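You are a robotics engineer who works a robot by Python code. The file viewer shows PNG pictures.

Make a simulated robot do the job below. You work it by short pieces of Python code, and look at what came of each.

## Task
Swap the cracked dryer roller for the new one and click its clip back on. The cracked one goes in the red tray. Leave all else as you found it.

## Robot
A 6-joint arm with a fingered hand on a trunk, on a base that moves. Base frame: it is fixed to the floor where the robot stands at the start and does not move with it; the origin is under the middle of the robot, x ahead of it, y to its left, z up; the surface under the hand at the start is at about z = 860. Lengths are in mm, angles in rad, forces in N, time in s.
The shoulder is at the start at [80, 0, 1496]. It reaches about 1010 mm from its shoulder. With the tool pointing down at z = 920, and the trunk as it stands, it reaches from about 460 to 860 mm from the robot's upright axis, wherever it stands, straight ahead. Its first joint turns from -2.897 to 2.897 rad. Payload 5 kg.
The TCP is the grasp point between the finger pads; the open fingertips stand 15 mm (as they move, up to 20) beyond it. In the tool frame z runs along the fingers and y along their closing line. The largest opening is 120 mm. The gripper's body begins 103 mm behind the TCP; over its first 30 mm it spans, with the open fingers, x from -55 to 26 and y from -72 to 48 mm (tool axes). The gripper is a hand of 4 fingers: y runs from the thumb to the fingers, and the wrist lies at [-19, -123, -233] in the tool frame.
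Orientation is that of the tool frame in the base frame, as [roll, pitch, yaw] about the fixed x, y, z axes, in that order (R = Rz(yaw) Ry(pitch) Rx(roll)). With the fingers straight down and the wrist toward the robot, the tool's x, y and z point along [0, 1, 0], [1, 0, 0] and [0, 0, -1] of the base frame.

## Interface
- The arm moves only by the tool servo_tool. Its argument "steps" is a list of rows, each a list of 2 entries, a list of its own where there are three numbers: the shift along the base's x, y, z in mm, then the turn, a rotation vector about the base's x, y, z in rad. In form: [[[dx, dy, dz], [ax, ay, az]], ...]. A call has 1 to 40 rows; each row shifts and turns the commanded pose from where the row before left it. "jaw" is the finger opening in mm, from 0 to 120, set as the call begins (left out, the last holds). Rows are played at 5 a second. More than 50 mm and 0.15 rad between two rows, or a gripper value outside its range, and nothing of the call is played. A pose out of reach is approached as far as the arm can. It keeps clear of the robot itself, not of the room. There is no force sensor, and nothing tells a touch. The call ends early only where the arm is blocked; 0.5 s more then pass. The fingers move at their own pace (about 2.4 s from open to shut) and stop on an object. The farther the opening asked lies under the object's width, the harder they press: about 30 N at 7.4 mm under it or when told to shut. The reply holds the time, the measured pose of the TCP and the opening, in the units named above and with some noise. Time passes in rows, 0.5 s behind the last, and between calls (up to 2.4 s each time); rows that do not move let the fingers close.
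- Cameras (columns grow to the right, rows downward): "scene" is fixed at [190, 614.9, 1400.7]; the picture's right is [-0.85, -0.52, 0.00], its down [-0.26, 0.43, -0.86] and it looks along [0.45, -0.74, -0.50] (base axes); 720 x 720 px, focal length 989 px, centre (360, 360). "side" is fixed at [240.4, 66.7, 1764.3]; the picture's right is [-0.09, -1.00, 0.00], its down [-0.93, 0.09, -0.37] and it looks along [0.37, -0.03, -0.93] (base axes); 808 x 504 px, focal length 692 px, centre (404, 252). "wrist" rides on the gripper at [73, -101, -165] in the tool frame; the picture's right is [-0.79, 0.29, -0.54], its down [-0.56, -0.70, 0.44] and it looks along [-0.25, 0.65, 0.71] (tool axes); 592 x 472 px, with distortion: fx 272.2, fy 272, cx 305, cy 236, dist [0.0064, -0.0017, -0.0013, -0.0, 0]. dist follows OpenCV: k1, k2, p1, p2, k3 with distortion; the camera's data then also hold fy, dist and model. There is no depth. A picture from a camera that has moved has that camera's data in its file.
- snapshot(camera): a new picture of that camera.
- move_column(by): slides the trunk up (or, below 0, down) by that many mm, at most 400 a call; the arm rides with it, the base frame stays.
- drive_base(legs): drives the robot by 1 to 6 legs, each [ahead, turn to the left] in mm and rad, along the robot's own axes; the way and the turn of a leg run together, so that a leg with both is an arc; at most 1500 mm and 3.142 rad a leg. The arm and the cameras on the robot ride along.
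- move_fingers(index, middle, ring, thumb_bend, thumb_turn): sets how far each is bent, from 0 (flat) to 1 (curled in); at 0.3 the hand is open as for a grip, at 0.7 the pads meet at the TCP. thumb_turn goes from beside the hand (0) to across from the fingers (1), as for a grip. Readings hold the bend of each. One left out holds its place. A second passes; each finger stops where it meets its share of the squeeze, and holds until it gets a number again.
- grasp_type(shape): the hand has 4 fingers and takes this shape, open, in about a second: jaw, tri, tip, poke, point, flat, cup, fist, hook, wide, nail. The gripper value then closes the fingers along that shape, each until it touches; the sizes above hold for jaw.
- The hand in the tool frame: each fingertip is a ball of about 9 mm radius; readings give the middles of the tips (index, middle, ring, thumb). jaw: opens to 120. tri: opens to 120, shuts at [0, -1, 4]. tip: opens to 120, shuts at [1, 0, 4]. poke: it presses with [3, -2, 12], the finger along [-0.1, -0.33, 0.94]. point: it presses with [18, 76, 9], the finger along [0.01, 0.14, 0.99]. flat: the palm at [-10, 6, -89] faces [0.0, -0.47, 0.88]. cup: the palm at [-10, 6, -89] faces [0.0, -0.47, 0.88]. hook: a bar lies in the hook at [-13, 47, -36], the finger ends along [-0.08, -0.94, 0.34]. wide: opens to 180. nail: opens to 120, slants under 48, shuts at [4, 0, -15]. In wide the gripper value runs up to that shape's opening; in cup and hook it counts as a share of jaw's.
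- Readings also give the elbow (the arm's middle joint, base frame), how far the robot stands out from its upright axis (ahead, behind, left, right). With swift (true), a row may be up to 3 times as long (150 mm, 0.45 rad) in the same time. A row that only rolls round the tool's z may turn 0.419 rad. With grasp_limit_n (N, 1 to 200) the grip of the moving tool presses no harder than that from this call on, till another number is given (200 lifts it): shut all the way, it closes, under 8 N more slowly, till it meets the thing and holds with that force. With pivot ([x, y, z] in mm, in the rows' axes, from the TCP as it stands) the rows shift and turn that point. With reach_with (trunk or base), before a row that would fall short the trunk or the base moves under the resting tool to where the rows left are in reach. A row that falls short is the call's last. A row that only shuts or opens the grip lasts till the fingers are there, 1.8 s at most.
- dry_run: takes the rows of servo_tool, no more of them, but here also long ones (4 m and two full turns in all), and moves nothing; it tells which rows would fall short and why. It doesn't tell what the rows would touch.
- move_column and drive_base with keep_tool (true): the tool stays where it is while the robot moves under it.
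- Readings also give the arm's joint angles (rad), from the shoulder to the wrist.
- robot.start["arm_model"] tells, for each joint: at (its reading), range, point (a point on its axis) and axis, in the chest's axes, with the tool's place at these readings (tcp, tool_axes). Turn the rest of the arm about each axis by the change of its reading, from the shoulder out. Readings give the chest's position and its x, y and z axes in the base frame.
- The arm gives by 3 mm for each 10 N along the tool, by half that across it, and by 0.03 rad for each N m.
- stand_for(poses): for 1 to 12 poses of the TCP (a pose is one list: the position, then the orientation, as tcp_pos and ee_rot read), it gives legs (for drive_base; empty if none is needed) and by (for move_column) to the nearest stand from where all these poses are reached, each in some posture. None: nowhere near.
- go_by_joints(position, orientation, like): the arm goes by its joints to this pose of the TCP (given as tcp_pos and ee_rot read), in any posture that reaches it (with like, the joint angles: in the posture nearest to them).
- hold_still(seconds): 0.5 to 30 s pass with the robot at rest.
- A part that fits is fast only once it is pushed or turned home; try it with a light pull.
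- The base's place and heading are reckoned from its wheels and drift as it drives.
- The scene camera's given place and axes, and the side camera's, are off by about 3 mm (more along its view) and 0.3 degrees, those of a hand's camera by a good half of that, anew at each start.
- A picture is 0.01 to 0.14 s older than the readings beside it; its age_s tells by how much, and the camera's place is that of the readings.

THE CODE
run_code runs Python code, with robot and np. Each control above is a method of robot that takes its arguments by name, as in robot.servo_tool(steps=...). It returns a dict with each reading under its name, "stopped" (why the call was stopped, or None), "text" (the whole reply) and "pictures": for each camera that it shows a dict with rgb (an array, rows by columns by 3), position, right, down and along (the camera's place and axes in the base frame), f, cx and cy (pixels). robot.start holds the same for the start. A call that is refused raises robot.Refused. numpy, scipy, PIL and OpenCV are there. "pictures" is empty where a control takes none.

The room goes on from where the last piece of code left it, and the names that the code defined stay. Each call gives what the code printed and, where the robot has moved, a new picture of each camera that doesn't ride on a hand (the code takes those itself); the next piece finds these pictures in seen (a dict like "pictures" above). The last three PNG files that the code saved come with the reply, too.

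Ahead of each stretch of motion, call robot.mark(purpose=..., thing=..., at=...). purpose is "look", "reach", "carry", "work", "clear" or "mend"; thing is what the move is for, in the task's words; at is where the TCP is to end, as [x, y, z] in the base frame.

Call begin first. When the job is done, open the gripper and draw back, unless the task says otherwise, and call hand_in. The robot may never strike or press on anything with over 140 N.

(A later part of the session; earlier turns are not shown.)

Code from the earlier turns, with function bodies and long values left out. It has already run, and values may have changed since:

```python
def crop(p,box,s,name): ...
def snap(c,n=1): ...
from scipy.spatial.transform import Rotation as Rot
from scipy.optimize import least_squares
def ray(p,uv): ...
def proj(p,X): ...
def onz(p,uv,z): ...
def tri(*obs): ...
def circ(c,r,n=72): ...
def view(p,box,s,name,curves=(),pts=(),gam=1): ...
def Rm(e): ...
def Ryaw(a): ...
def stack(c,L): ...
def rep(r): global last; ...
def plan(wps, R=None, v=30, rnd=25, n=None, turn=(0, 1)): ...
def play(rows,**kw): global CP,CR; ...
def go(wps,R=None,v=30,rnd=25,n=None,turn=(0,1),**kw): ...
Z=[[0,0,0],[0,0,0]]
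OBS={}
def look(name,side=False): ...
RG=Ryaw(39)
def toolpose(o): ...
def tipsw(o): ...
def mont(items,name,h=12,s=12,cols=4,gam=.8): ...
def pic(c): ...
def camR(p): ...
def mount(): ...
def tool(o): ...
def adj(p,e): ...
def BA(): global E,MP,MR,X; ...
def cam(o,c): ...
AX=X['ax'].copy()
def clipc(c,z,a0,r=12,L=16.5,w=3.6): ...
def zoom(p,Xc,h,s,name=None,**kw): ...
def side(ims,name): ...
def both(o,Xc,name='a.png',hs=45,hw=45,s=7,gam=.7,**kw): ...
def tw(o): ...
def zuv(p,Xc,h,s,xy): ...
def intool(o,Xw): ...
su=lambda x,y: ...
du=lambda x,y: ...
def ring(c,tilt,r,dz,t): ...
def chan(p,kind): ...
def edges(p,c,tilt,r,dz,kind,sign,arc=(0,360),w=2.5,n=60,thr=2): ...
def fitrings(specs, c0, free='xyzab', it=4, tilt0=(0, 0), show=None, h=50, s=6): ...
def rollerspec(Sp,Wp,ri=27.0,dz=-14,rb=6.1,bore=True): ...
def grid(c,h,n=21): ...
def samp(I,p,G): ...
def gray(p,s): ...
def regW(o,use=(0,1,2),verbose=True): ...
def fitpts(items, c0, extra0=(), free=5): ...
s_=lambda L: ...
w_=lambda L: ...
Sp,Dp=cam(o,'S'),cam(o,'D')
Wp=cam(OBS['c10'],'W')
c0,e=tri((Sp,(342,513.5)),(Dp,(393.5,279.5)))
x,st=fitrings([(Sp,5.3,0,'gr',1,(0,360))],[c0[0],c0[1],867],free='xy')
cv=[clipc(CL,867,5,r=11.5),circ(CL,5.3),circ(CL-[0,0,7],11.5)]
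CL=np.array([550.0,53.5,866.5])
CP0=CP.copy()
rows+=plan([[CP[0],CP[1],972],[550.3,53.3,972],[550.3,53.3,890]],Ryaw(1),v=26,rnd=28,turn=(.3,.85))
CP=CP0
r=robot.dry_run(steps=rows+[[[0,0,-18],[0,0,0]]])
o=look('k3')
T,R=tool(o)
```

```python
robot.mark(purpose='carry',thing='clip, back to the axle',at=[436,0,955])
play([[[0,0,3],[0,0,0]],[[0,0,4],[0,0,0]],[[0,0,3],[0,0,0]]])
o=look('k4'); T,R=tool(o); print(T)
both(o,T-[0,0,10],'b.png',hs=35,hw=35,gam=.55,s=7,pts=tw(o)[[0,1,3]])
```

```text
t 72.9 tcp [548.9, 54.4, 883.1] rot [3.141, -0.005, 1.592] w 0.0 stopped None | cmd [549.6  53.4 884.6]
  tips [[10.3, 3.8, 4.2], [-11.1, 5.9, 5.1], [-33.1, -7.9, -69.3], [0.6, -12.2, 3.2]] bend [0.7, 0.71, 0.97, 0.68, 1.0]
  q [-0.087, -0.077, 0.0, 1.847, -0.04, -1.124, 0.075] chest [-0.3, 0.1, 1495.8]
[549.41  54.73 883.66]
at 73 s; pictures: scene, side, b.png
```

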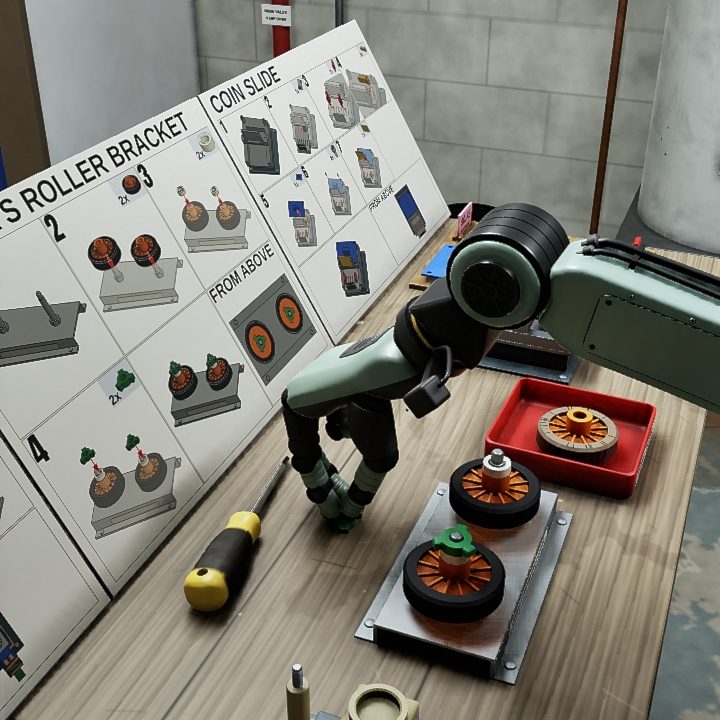

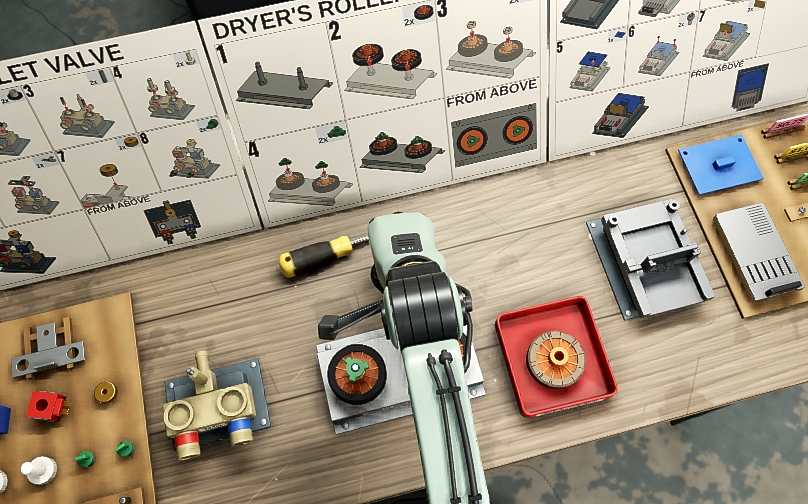

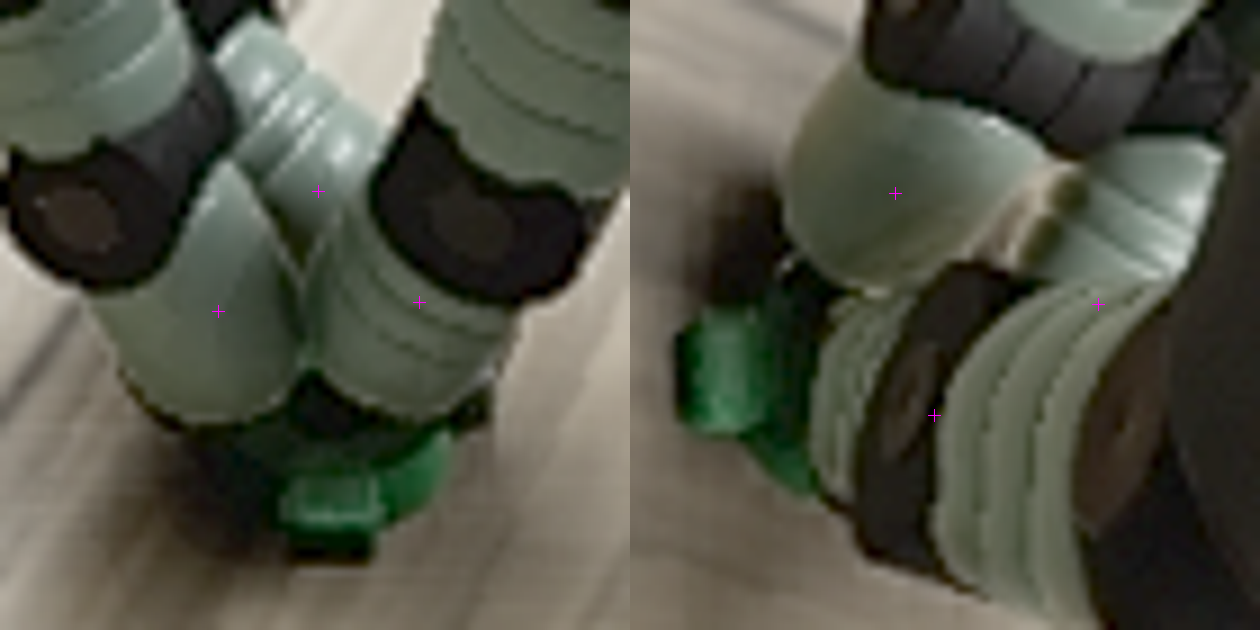

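```python
robot.mark(purpose='mend',thing='clip, new grip with the nails',at=[548,53.5,912])
go([[548,53.5,912]],v=14,jaw=30)
rep(robot.grasp_type(shape='nail'))
o=look('k5',True); T,R=tool(o); print(T)
Sp,Wp,Dp=cam(o,'S'),cam(o,'W'),cam(o,'D')
side([zoom(Sp,CL,26,12,gam=.7,curves=[clipc(CL,866.5,1,r=11.2)]),zoom(Wp,CL,26,12,gam=.6,curves=[clipc(CL,866.5,1,r=11.2)])],'a.png')
view(Wp,(0,0,592,472),1.5,'b.png')
```

```text
t 73.9 tcp [547.4, 52.7, 911.1] rot [3.141, -0.005, 1.592] w 28.4 stopped None | cmd [548.   53.5 912. ]
  tips [[11.3, 24.0, 5.2], [-11.0, 23.9, 3.7], [-32.1, -8.3, -64.5], [-0.1, -25.3, 4.7]] bend [0.6, 0.6, 0.95, 0.61, 1.0]
  q [-0.086, -0.073, 0.0, 1.925, -0.038, -1.204, 0.068] chest [-0.2, 0.1, 1495.8]
t 74.8 tcp [547.5, 52.6, 911.0] rot [3.141, -0.005, 1.592] w 114.7 stopped None | cmd [548.   53.5 912. ]
  tips [[1.5, 67.4, 4.8], [-10.7, -5.1, -51.6], [-32.1, -8.3, -64.5], [0.6, -68.8, 2.6]] bend [0.31, 0.91, 0.95, 0.33, 0.98]
  q [-0.086, -0.073, 0.0, 1.925, -0.038, -1.204, 0.068] chest [-0.3, 0.1, 1495.8]
[547.75  53.88 910.79]
at 75 s; pictures: scene, side, a.png, b.png
```

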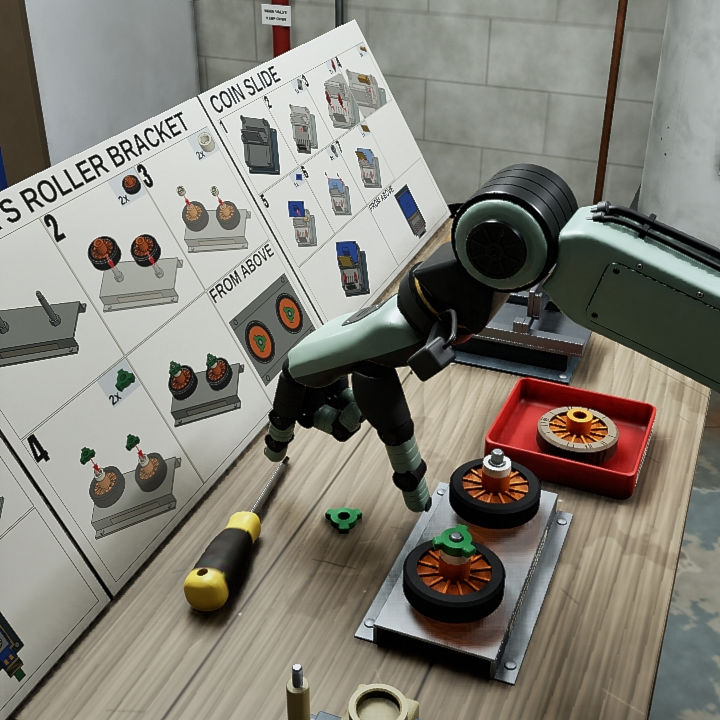

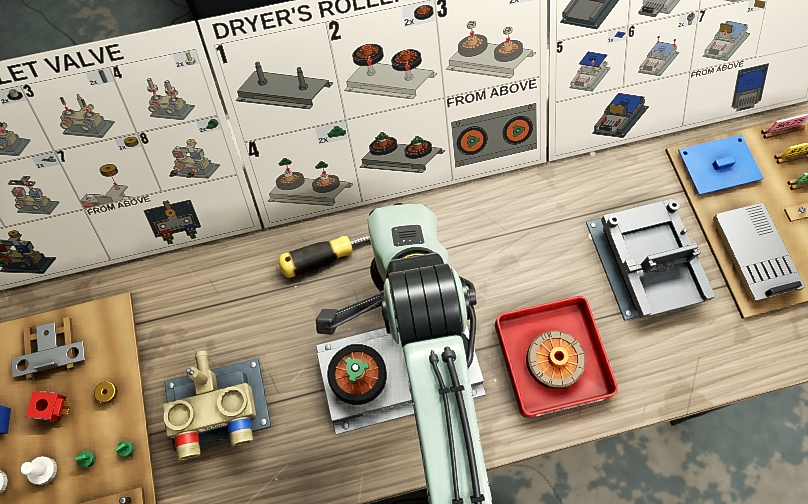

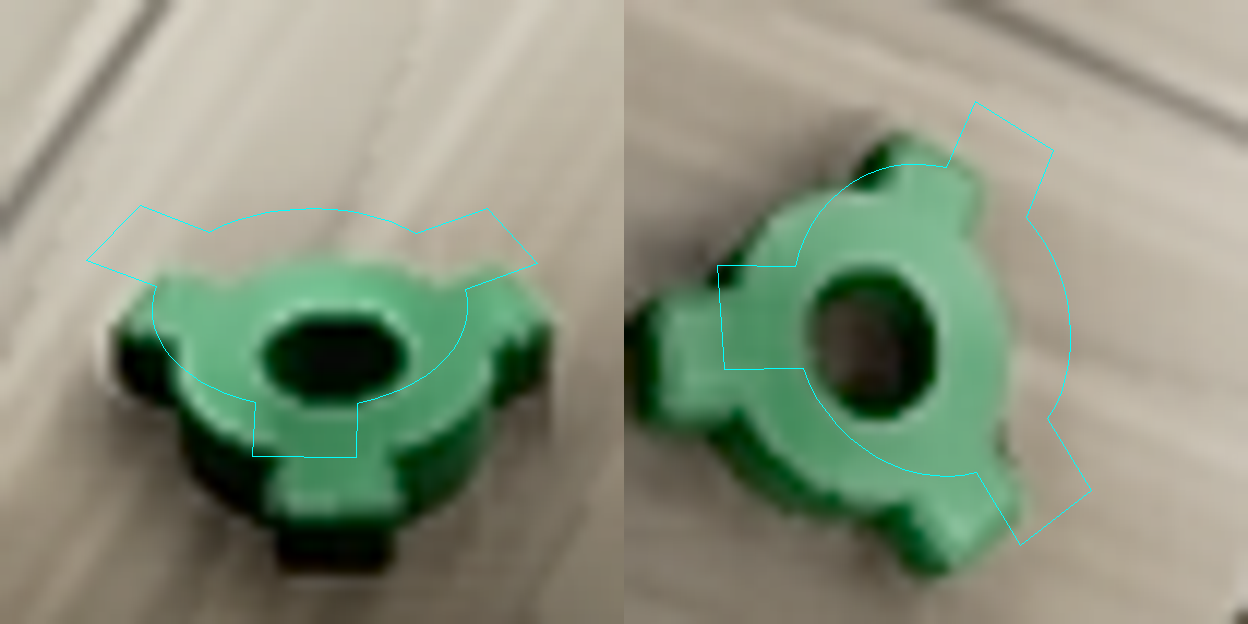

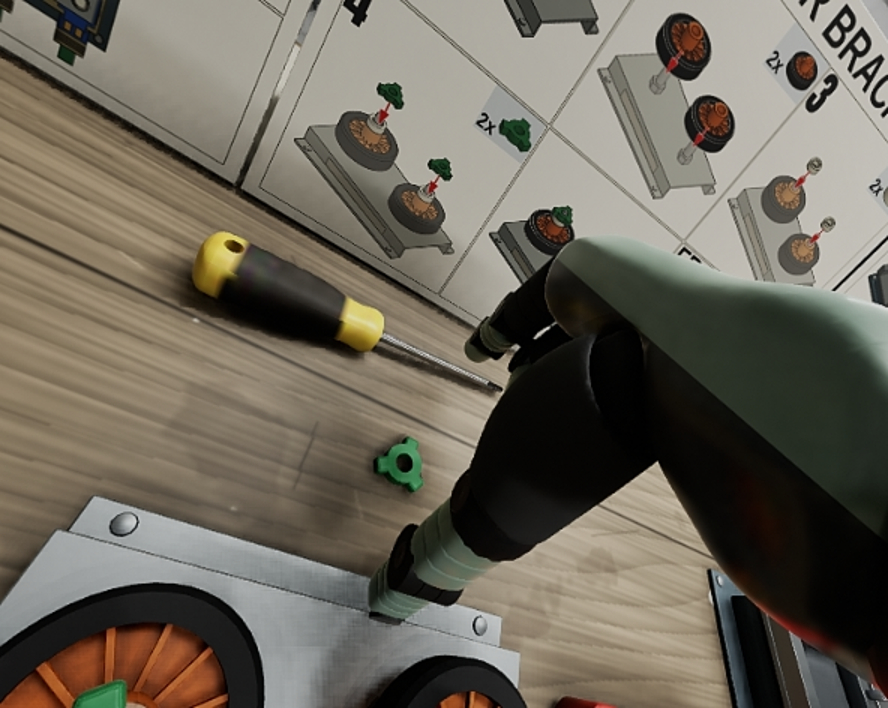

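```python
x,st=fitrings([(Sp,5.0,0,'gr',1,(0,360)),(Wp,5.0,0,'gr',1,(0,360))],[545.6,57.5,866.5],free='xyz'); print(x,st)
x,st=fitrings([(Sp,5.0,0,'gr',1,(0,360))],[545.6,57.5,866.3],free='xy'); print(x,st)
x2,st=fitrings([(Wp,5.0,0,'gr',1,(0,360))],[545.6,57.5,866.3],free='xy'); print(x2,st)
CL=(x[:3]+x2[:3])/2
robot.mark(purpose='reach',thing='clip',at=[CL[0]+2.7,CL[1]-3,865])
play([Z,Z,Z]+plan([[CL[0]+3,CL[1]-3,886]],n=6),jaw=38)
o=look('k6'); T,R=tool(o); print(T)
both(o,CL+[0,0,12],hs=55,hw=55,gam=.6,s=7,pts=tw(o)[[0,3]],curves=[clipc(CL,866.3,1,r=11.2)])
```

```text
[546.03  56.74 865.95   0.     0.  ] [(60, 0.27, 0.27), (60, -0.15, 0.15)]
[545.68  57.13 866.3    0.     0.  ] [(60, 0.28, 0.28)]
[545.87  56.84 866.3    0.     0.  ] [(60, -0.16, 0.16)]
t 78.3 tcp [548.9, 53.2, 884.6] rot [-3.14, -0.005, 1.592] w 38.3 stopped None | cmd [548.78  53.99 886.  ]
  tips [[2.6, 27.8, -14.8], [-11.4, -4.1, -56.1], [-32.1, -8.3, -64.5], [2.1, -29.0, -16.2]] bend [0.69, 0.93, 0.95, 0.48, 1.0]
  q [-0.089, -0.08, 0.0, 1.855, -0.042, -1.129, 0.075] chest [-0.3, 0.1, 1495.8]
[547.7   55.58 884.19]
at 78 s; pictures: scene, side, a.png
```

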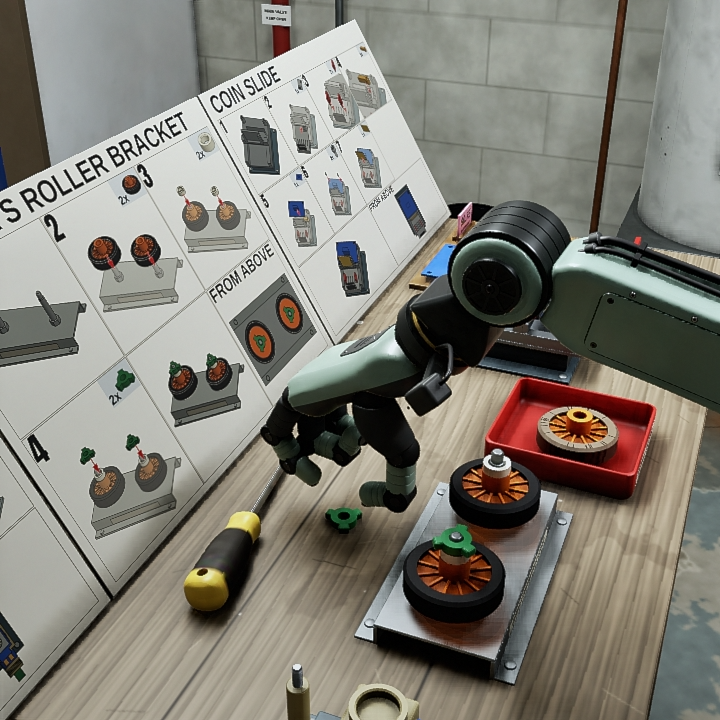

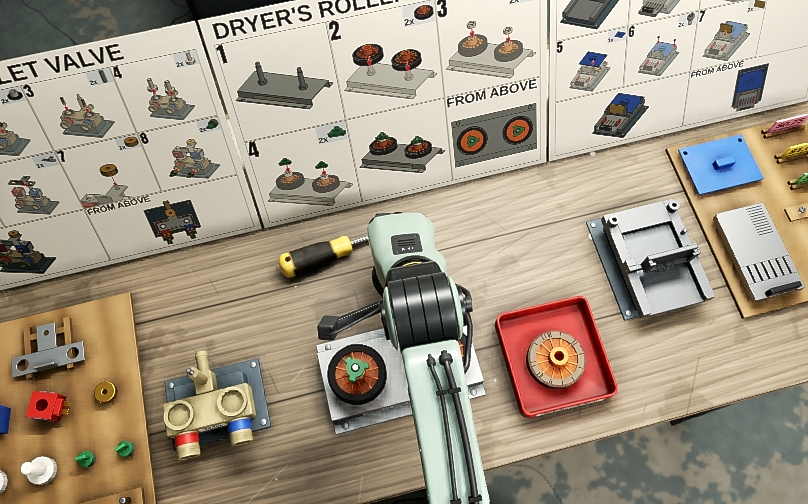

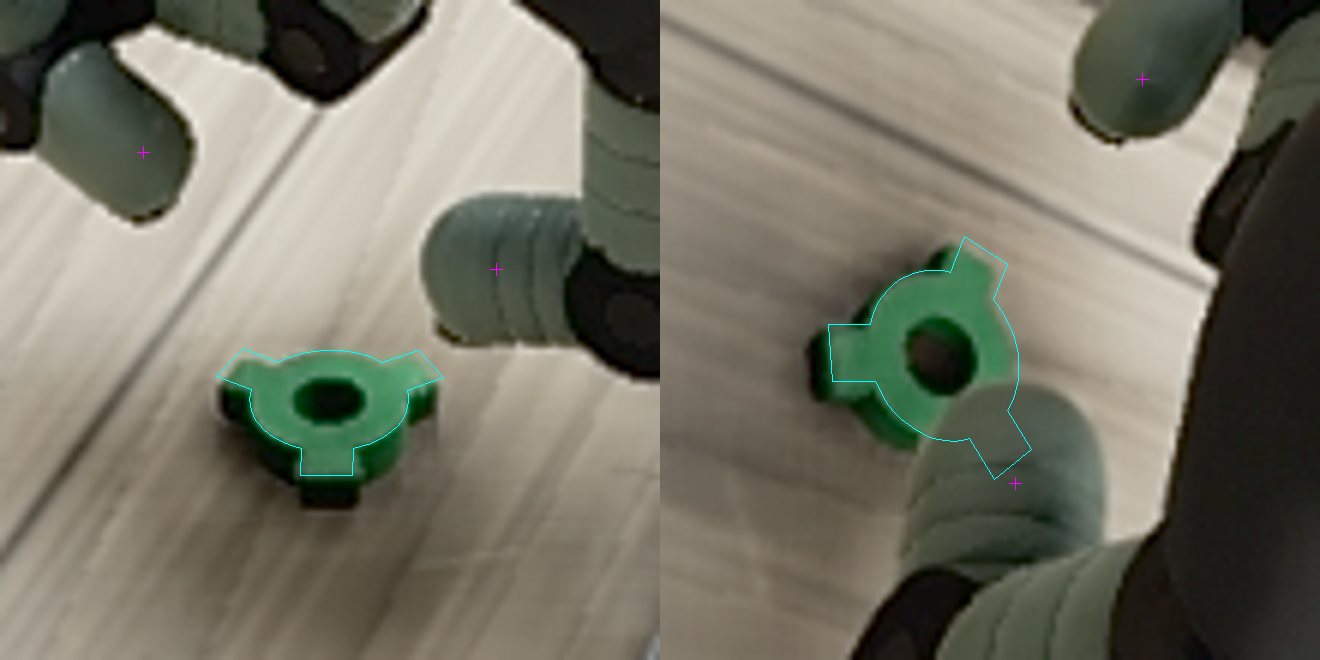

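```python
go([[549.3,53.9,857.0]],v=9)
o=look('k7'); T,R=tool(o); print(T)
Sp,Wp=cam(o,'S'),cam(o,'W')
both(o,CL+[3,0,2],hs=45,hw=45,gam=.55,s=7,pts=tw(o)[[0,3]],curves=[clipc(CL,866.3,1,r=11.2)])
zoom(Sp,CL+[0,0,20],110,4.5,'b.png',gam=.7)
```

```text
t 79.6 tcp [548.1, 53.9, 855.7] rot [-3.14, -0.005, 1.592] w 38.3 stopped None | cmd [549.3  53.9 857. ]
  tips [[2.6, 27.8, -14.8], [-11.4, -4.1, -56.1], [-32.1, -8.3, -64.5], [2.1, -29.0, -16.2]] bend [0.69, 0.93, 0.95, 0.48, 1.0]
  q [-0.089, -0.082, 0.0, 1.772, -0.044, -1.045, 0.08] chest [-0.2, 0.1, 1495.8]
[548.16  54.63 854.74]
at 80 s; pictures: scene, side, a.png, b.png
```

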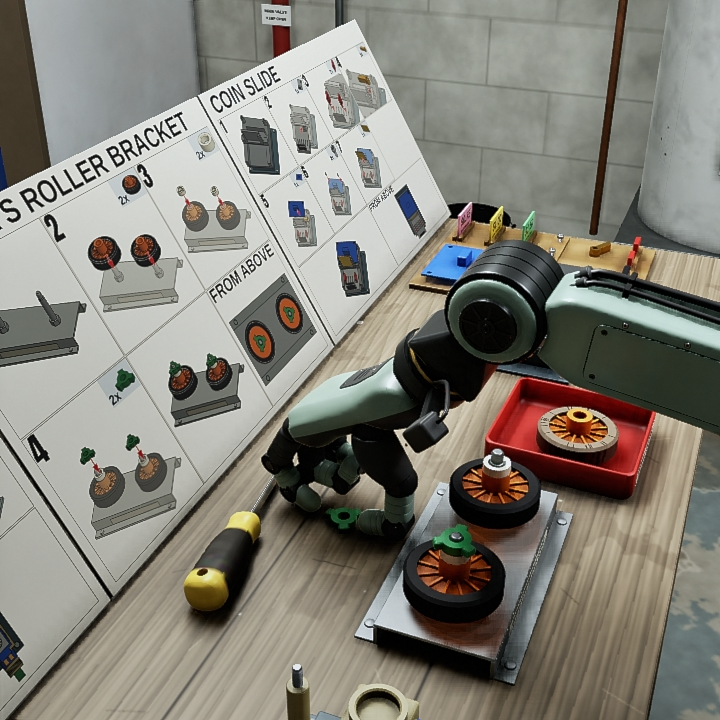

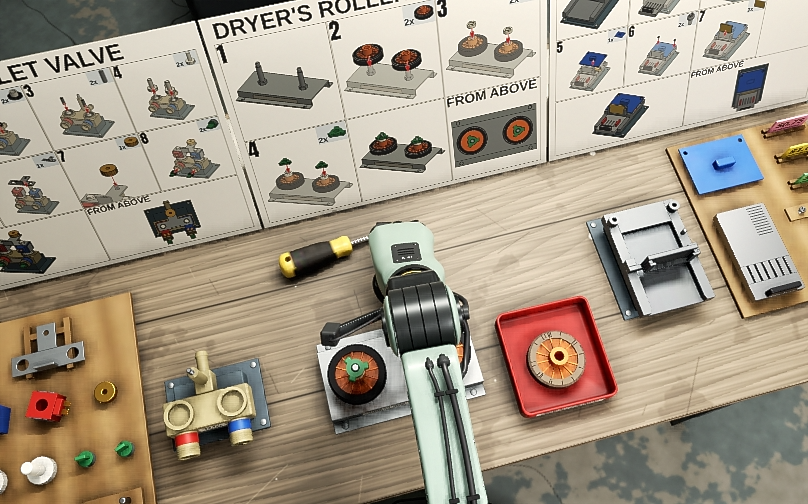

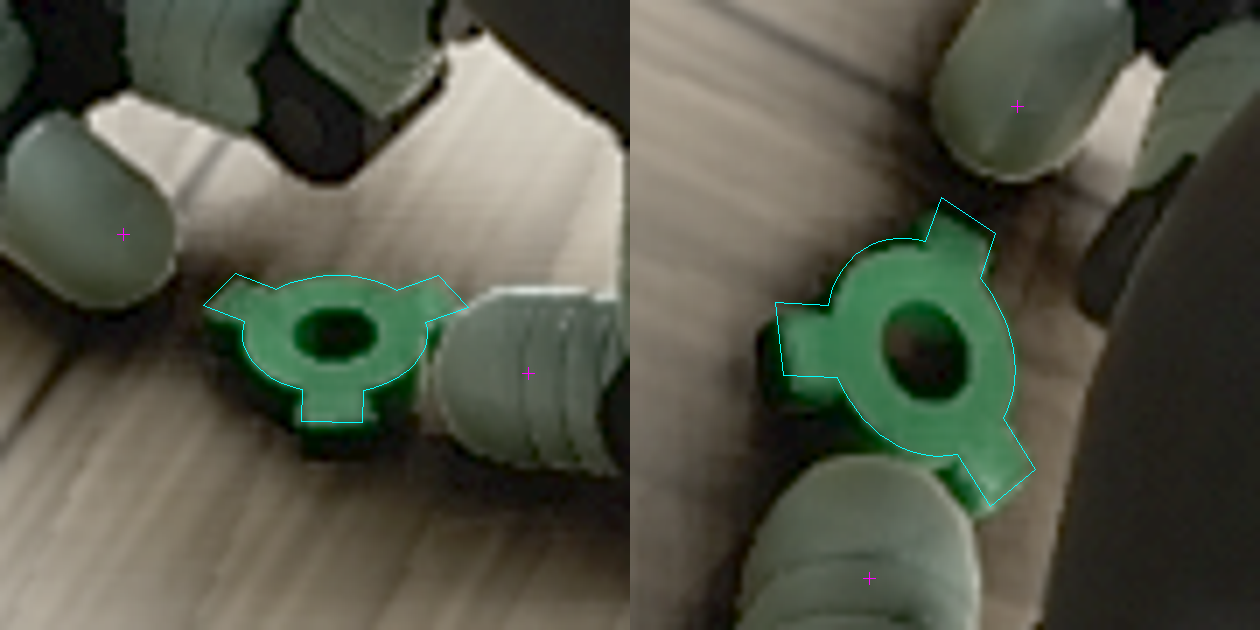

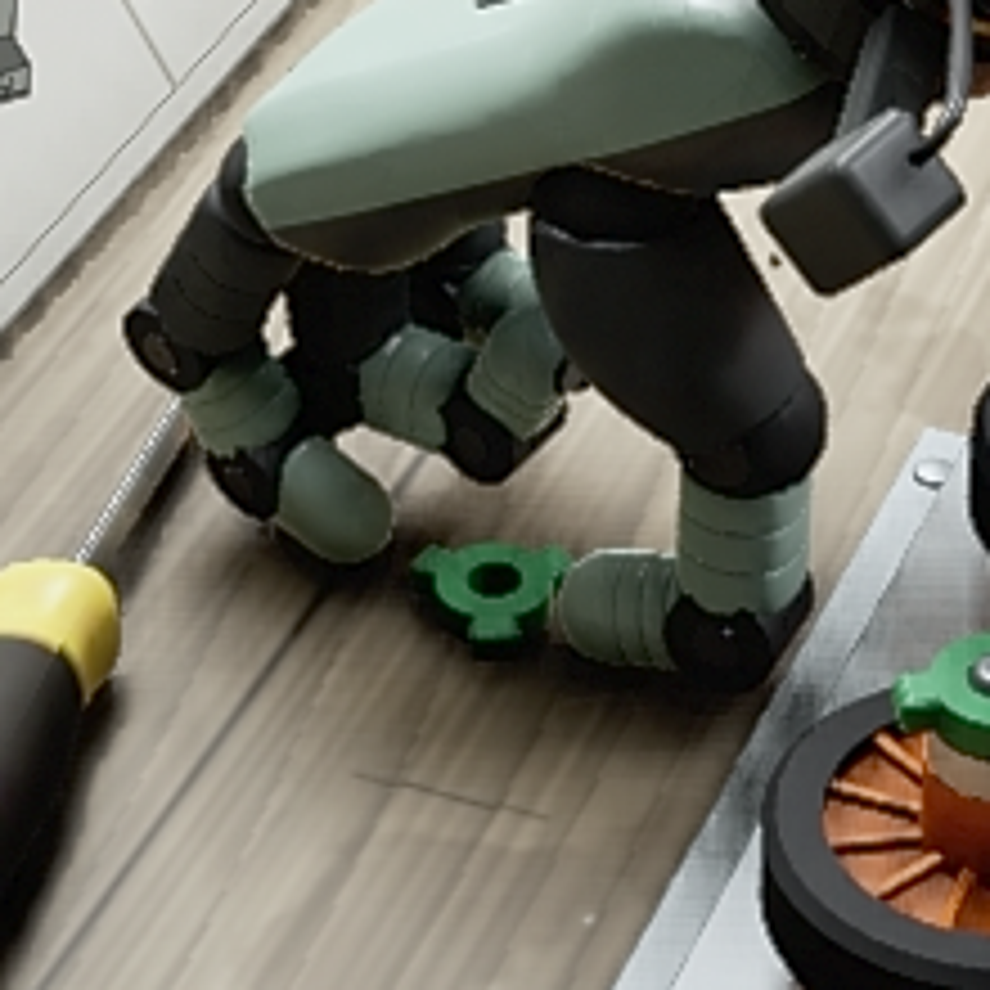

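```python
play([[[0,-0.3,-2.0],[0,0,0]]])
play([Z,Z,Z,Z],jaw=0,grasp_limit_n=5)
o=look('k8'); T,R=tool(o); print(T)
both(o,CL+[3,0,2],hs=35,hw=35,gam=.55,s=7,pts=tw(o)[[0,3]])
```

```text
t 80.2 tcp [549.0, 53.7, 854.8] rot [3.141, -0.005, 1.592] w 38.3 stopped None | cmd [549.3  53.6 855. ]
  tips [[2.6, 27.8, -14.8], [-11.4, -4.1, -56.1], [-32.1, -8.3, -64.5], [2.1, -29.0, -16.2]] bend [0.69, 0.93, 0.95, 0.48, 1.0]
  q [-0.089, -0.082, 0.0, 1.768, -0.044, -1.038, 0.08] chest [-0.3, 0.1, 1495.8]
t 82.1 tcp [548.8, 53.7, 854.9] rot [3.141, -0.005, 1.592] w 21.9 stopped None | cmd [549.3  53.6 855. ]
  tips [[4.4, 19.9, -15.0], [-11.4, -4.3, -66.4], [-33.4, -6.9, -75.1], [3.3, -21.8, -17.0]] bend [0.72, 0.99, 1.0, 0.48, 1.0]
  q [-0.089, -0.082, 0.0, 1.768, -0.044, -1.04, 0.08] chest [-0.4, 0.1, 1495.8]
[547.98  54.73 854.24]
at 82 s; pictures: scene, side, a.png
```

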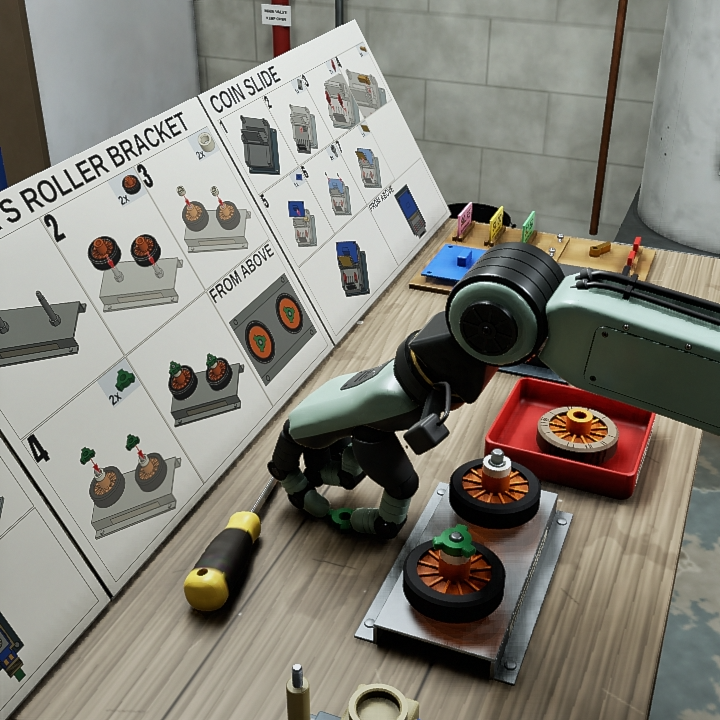

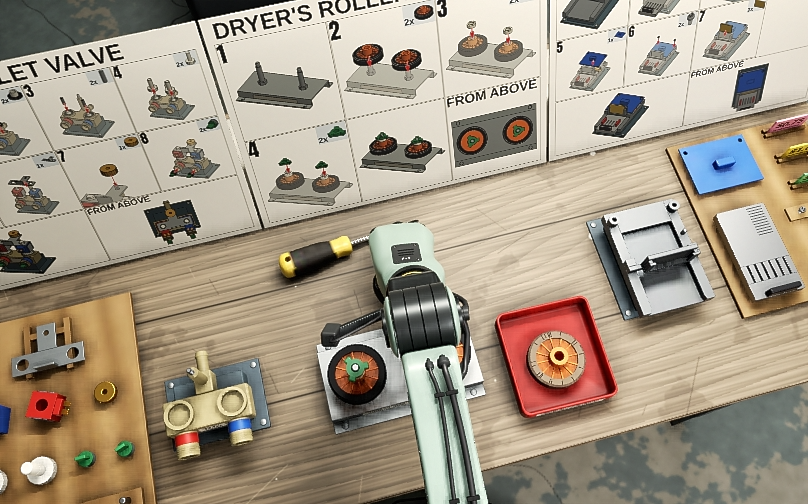

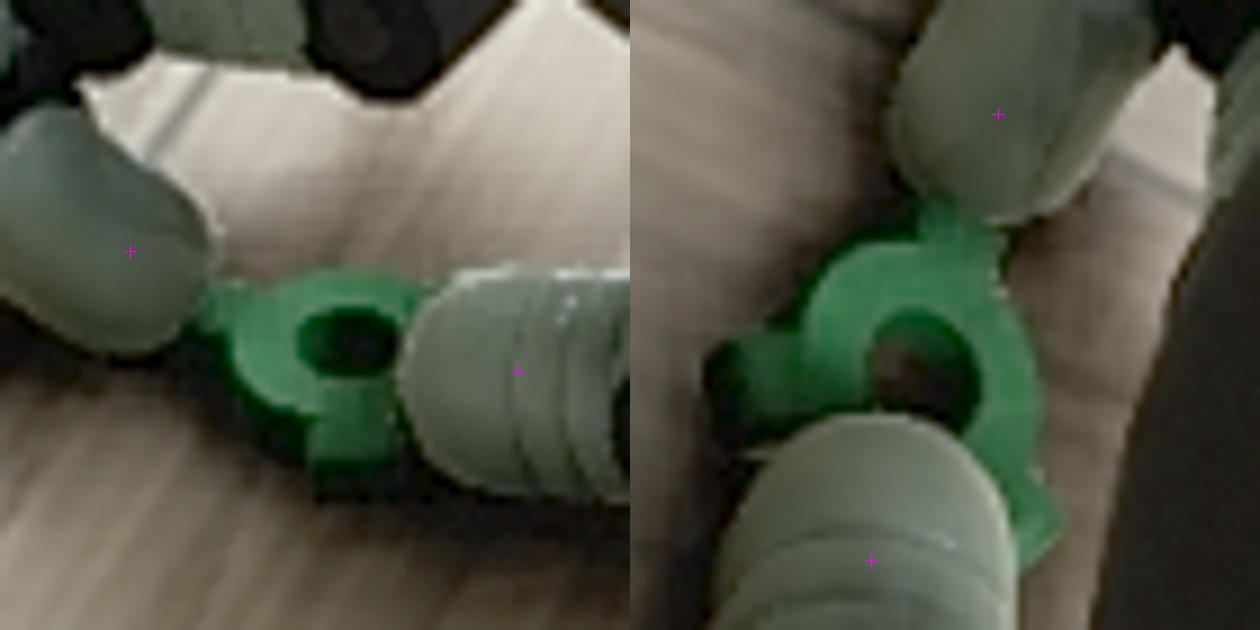

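```python
robot.mark(purpose='carry',thing='clip, back to the axle',at=[437,0,935])
play([[[0,0,6],[0,0,0]],[[0,0,8],[0,0,0]]])
o=look('k9'); T,R=tool(o); print(T)
both(o,T+[0,3,10],hs=35,hw=35,gam=.55,s=7,pts=tw(o)[[0,3]])
```

```text
t 82.9 tcp [549.3, 53.8, 868.0] rot [3.141, -0.005, 1.592] w 22.0 stopped None | cmd [549.3  53.6 869. ]
  tips [[4.4, 19.9, -15.0], [-10.6, -2.6, -67.1], [-33.3, -5.5, -74.8], [3.3, -21.8, -17.0]] bend [0.72, 1.0, 1.0, 0.48, 1.0]
  q [-0.089, -0.082, 0.0, 1.806, -0.042, -1.079, 0.079] chest [-0.4, 0.1, 1495.8]
[549.56  55.44 868.  ]
at 83 s; pictures: scene, side, a.png
```

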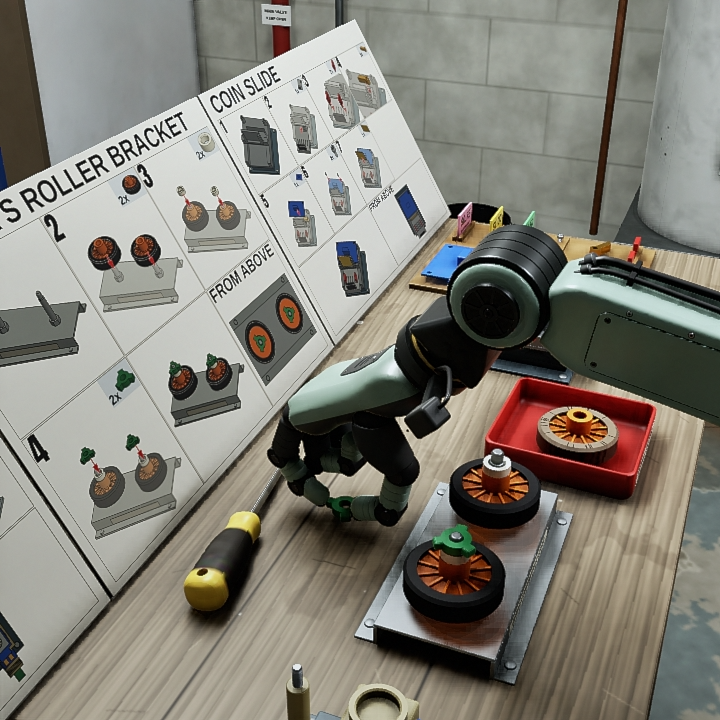

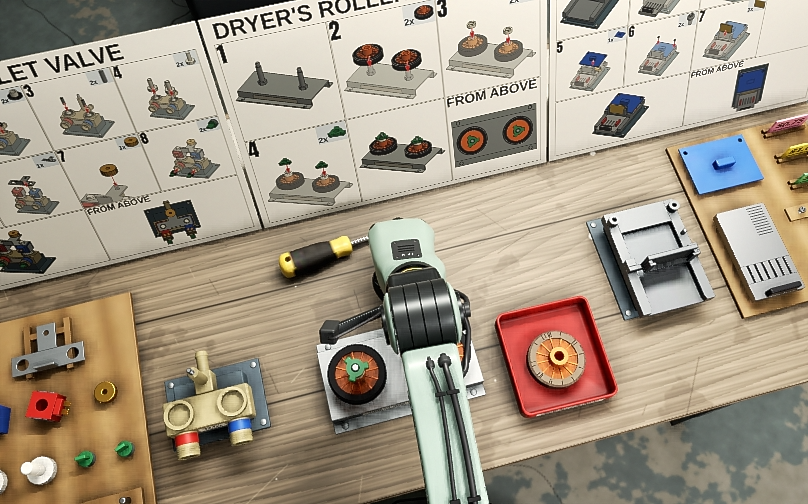

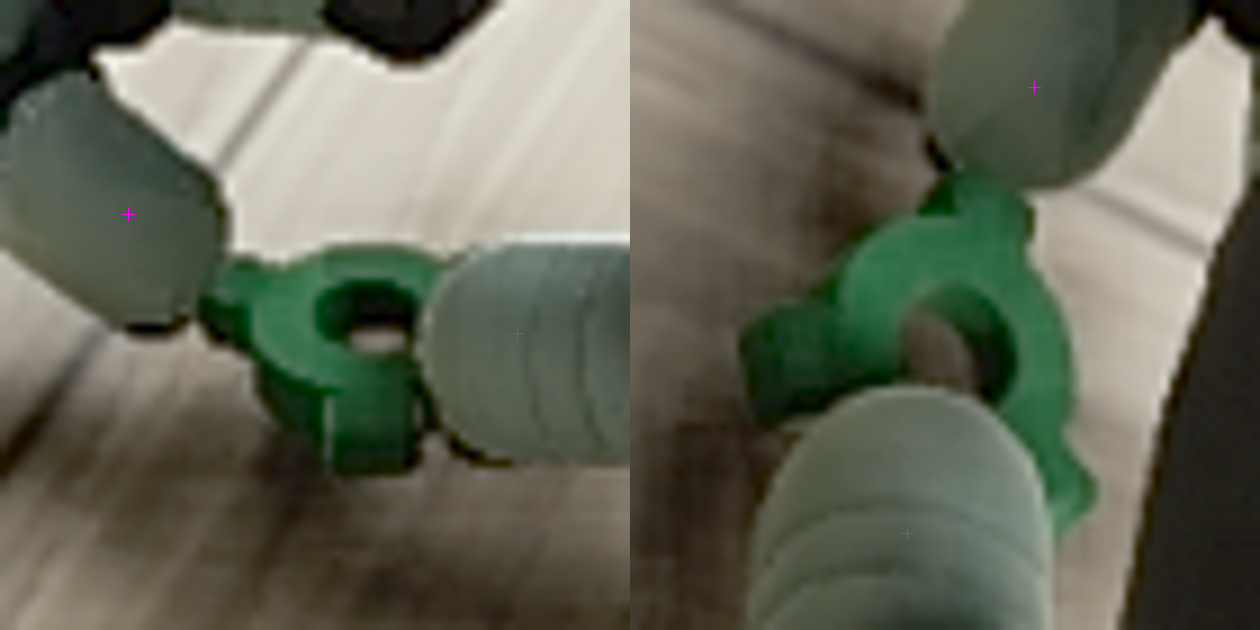

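```python
go([[549.3,53.6,958],[440.8,0,958],[440.8,0,943]],RG,v=24,rnd=25,turn=(.25,.85))
o=look('k10'); Sp,Wp=cam(o,'S'),regW(o); T,R=o['Tr']
Xc=T+R@[3.3,-3.5,-10]
zoom(Sp,Xc,26,20,'a.png',gam=.55); zoom(Wp,Xc,30,17,'b.png',gam=.55)
```

```text
t 86.5 tcp [440.4, -0.6, 942.0] rot [-3.139, 0.003, 2.251] w 20.7 stopped None | cmd [440.8   0.  943. ]
  tips [[3.3, 17.4, -14.9], [-10.6, -2.6, -67.1], [-32.2, -4.8, -75.7], [3.1, -23.5, -16.3]] bend [0.73, 1.0, 1.0, 0.48, 1.0]
  q [0.319, -0.188, 0.0, 2.129, 0.529, -1.555, -0.904] chest [-0.4, 0.1, 1495.8]
reg [ 0.12  0.04 -0.13] [ 0.06  0.46 -0.67] [0.98 0.99 0.99] tcp [440.11  -0.54 942.09] tcp-cmd [-0.69 -0.54 -0.91]
at 86 s; pictures: scene, side, a.png, b.png
```

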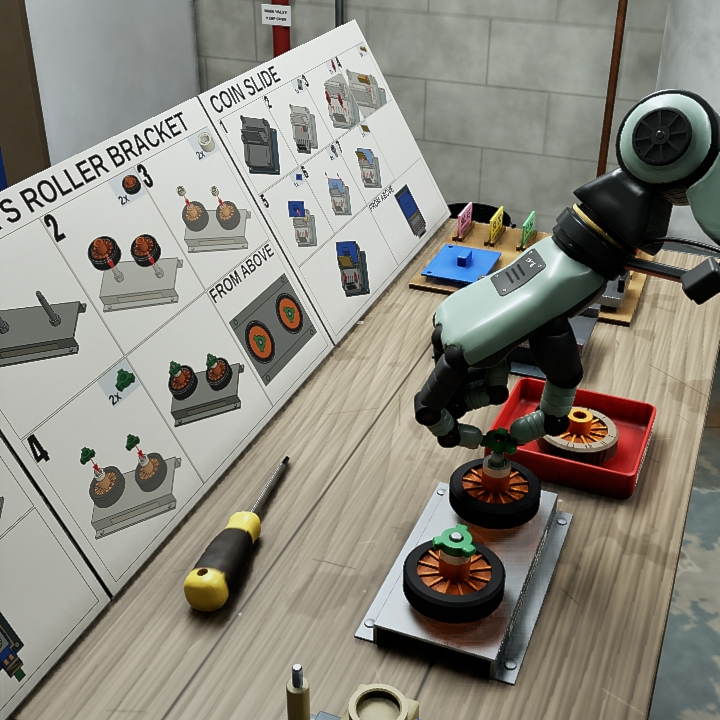

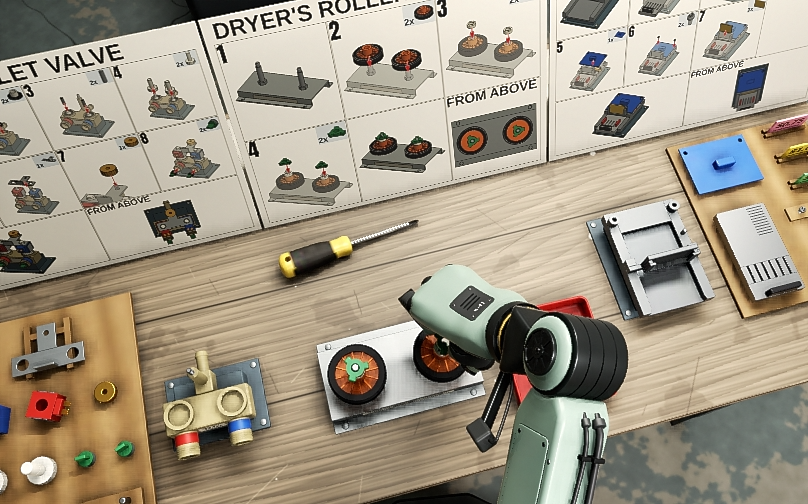

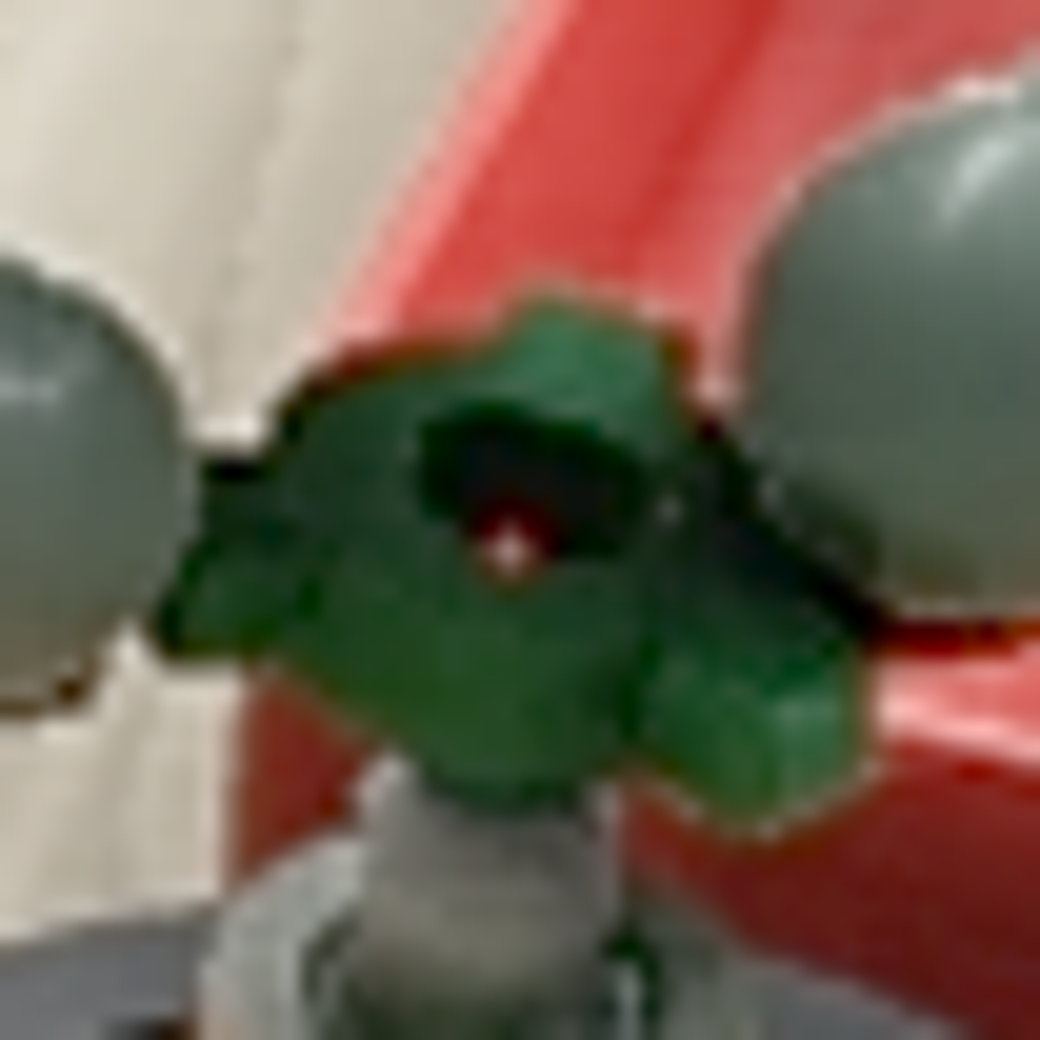

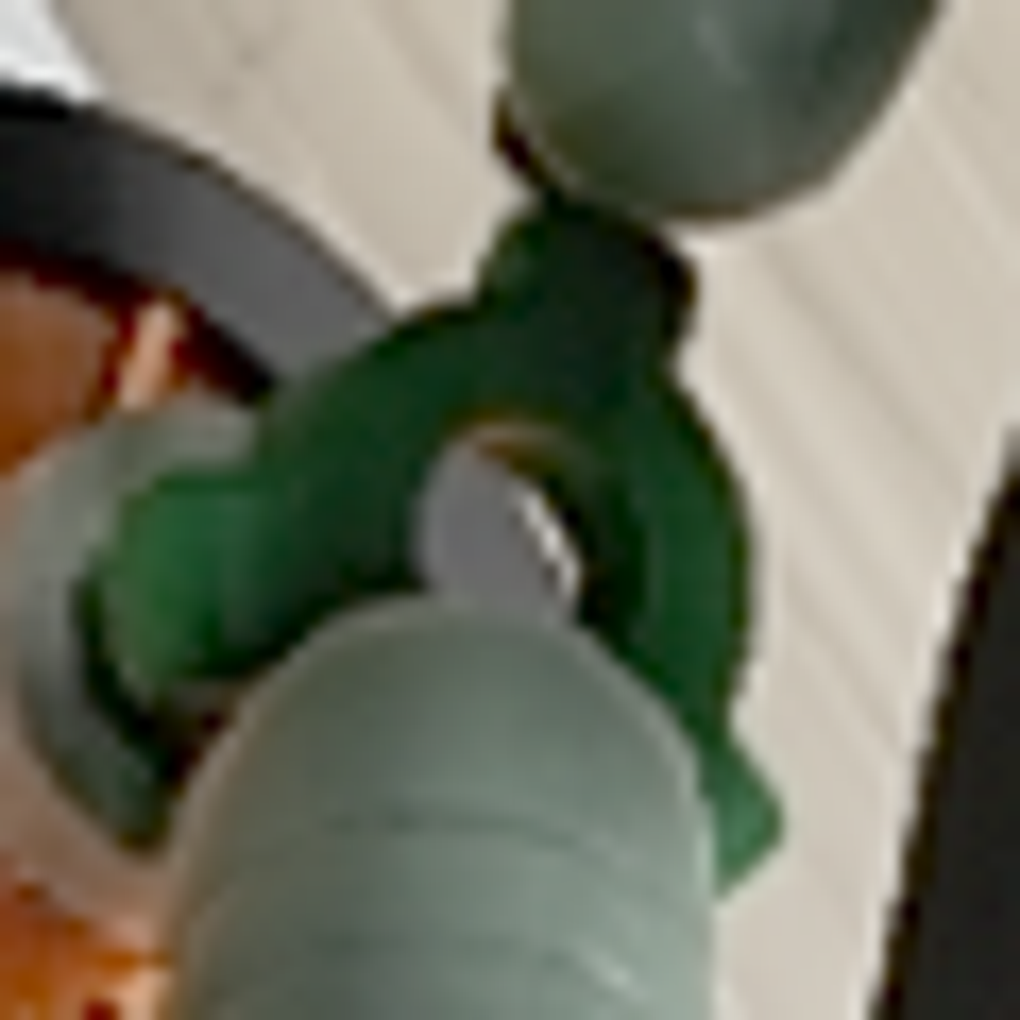

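```python
def clipR(x): return Rot.from_rotvec([x[3],x[4],0]).as_matrix()@Rot.from_euler('z',x[5]).as_matrix()
def clipparts(x,g):
    r,h,L,w,rb,lo=g; R=clipR(x); t=np.linspace(0,2*np.pi,48,endpoint=False); c=np.c_[np.cos(t),np.sin(t),0*t]
    parts=[np.r_[r*c,r*c-[0,0,h]]]; b=0.9
    for k in range(3):
        Rk=Rot.from_euler('z',k*2*np.pi/3).as_matrix(); pts=[]
        for sy in (-1,1):
            for z0,sz in ((-lo,-1),(-h+lo,1)):
                pts+=[[9,sy*w,z0+sz*b*.5],[9,sy*(w-b*.5),z0],[L-b,sy*(w-b),z0],[L,sy*(w-b),z0+sz*b],[L-b,sy*w,z0+sz*b]]
        parts.append(np.array(pts)@Rk.T)
    return [p@R.T+x[:3] for p in parts],[(rb*c)@R.T+x[:3],(rb*c-[0,0,h])@R.T+x[:3]]
from scipy.spatial import ConvexHull
def sdist(q,uv):
    H=ConvexHull(q); v=q[H.vertices]; a=v; b=np.roll(v,-1,0); out=[]
    for u in uv:
        tt=np.clip(((u-a)*(b-a)).sum(1)/((b-a)**2).sum(1),0,1); d=np.linalg.norm(a+tt[:,None]*(b-a)-u,axis=1).min()
        out.append(d if (H.equations[:,:2]@u+H.equations[:,2]).max()>0 else -d)
    return np.array(out)
G0=np.array([11.2,6.8,16.5,3.6,5.0,0.6])
def fitclip(obs,x0,g0=G0,gs=.4,name='a.png',Xc=None):
    def res(y):
        parts,bores=clipparts(y[:6],y[6:]); out=[]
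        for p,sil,top,bot in obs:
            if len(sil): out+=list(np.min([sdist(proj(p,P),sil) for P in parts],0))
            if len(top): out+=list(sdist(proj(p,bores[0]),top))
            if len(bot): out+=list(sdist(proj(p,bores[1]),bot))
        return np.r_[np.array(out)/.35,(y[6:]-g0)/gs]
    so=least_squares(res,np.r_[x0,g0],x_scale=np.r_[1,1,1,.07,.07,.07,np.ones(6)],loss='soft_l1'); y=so.x
    sd=np.sqrt(np.diag(np.linalg.inv(so.jac.T@so.jac)))
    parts,bores=clipparts(y[:6],y[6:]); ims=[]
    for p,sil,top,bot in obs:
        cv=[P[np.r_[ConvexHull(proj(p,P)).vertices,ConvexHull(proj(p,P)).vertices[0]]] for P in parts]+[np.r_[b,b[:1]] for b in bores]
        ims.append(zoom(p,y[:3]-[0,0,3],28,11,gam=.55,curves=cv))
    side(ims,name)
    n=clipR(y)[:,2]; print('top',y[:3],'tilt deg',np.degrees(y[3:5]),'yaw',np.degrees(y[5]),'g',y[6:],'sd',sd[:3],np.degrees(sd[3:6]),'rms',np.sqrt(np.mean(so.fun**2))*.35)
    print('bottom',y[:3]-n*y[7],'axle',AX); return y
s_=lambda L:np.array([zuv(Sp,Xc,26,20,q) for q in L]); w_=lambda L:np.array([zuv(Wp,Xc,30,17,q) for q in L])
obs=[(Sp,s_([(205,458),(275,415),(330,368),(420,345),(490,345),(515,300),(560,290),(680,325),(690,400),(870,680),(868,770),(760,825),(715,815),(630,770),(520,808),(400,755),(320,710),(255,660),(170,655),(155,615)]),
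 s_([(420,460),(490,405),(590,430),(645,490),(600,555),(510,575)]),s_([(510,510)])),
(Wp,w_([(480,290),(510,225),(560,200),(660,232),(693,280),(678,360),(725,450),(753,570),(735,700),(782,825),(730,885),(400,335),(310,385),(255,450),(200,470),(130,500),(103,590),(150,685),(230,680)]),
 w_([(415,530),(440,445),(500,418),(580,450),(640,540)]),w_([(500,455),(560,530),(582,580)]))]
y=fitclip(obs,np.r_[434,0,953,0,0,np.radians(39)])
print('normal in tool',clipR(y)[:,2]@R,'centre in tool',(y[:3]-T)@R)
```

```text
top [435.33  -1.95 951.75] tilt deg [ 1.98 -6.64] yaw 41.70878827810271 g [10.72  6.08 16.25  3.89  5.4   0.5 ] sd [0.14 0.12 0.2 ] [0.93 0.84 0.49] rms 0.4767248384735158
bottom [436.04  -1.74 945.71] axle [435.11   0.52 939.41]
normal in tool [ 0.04 -0.11 -0.99] centre in tool [ 1.89 -4.61 -9.66]
at 86 s; pictures: a.png
```

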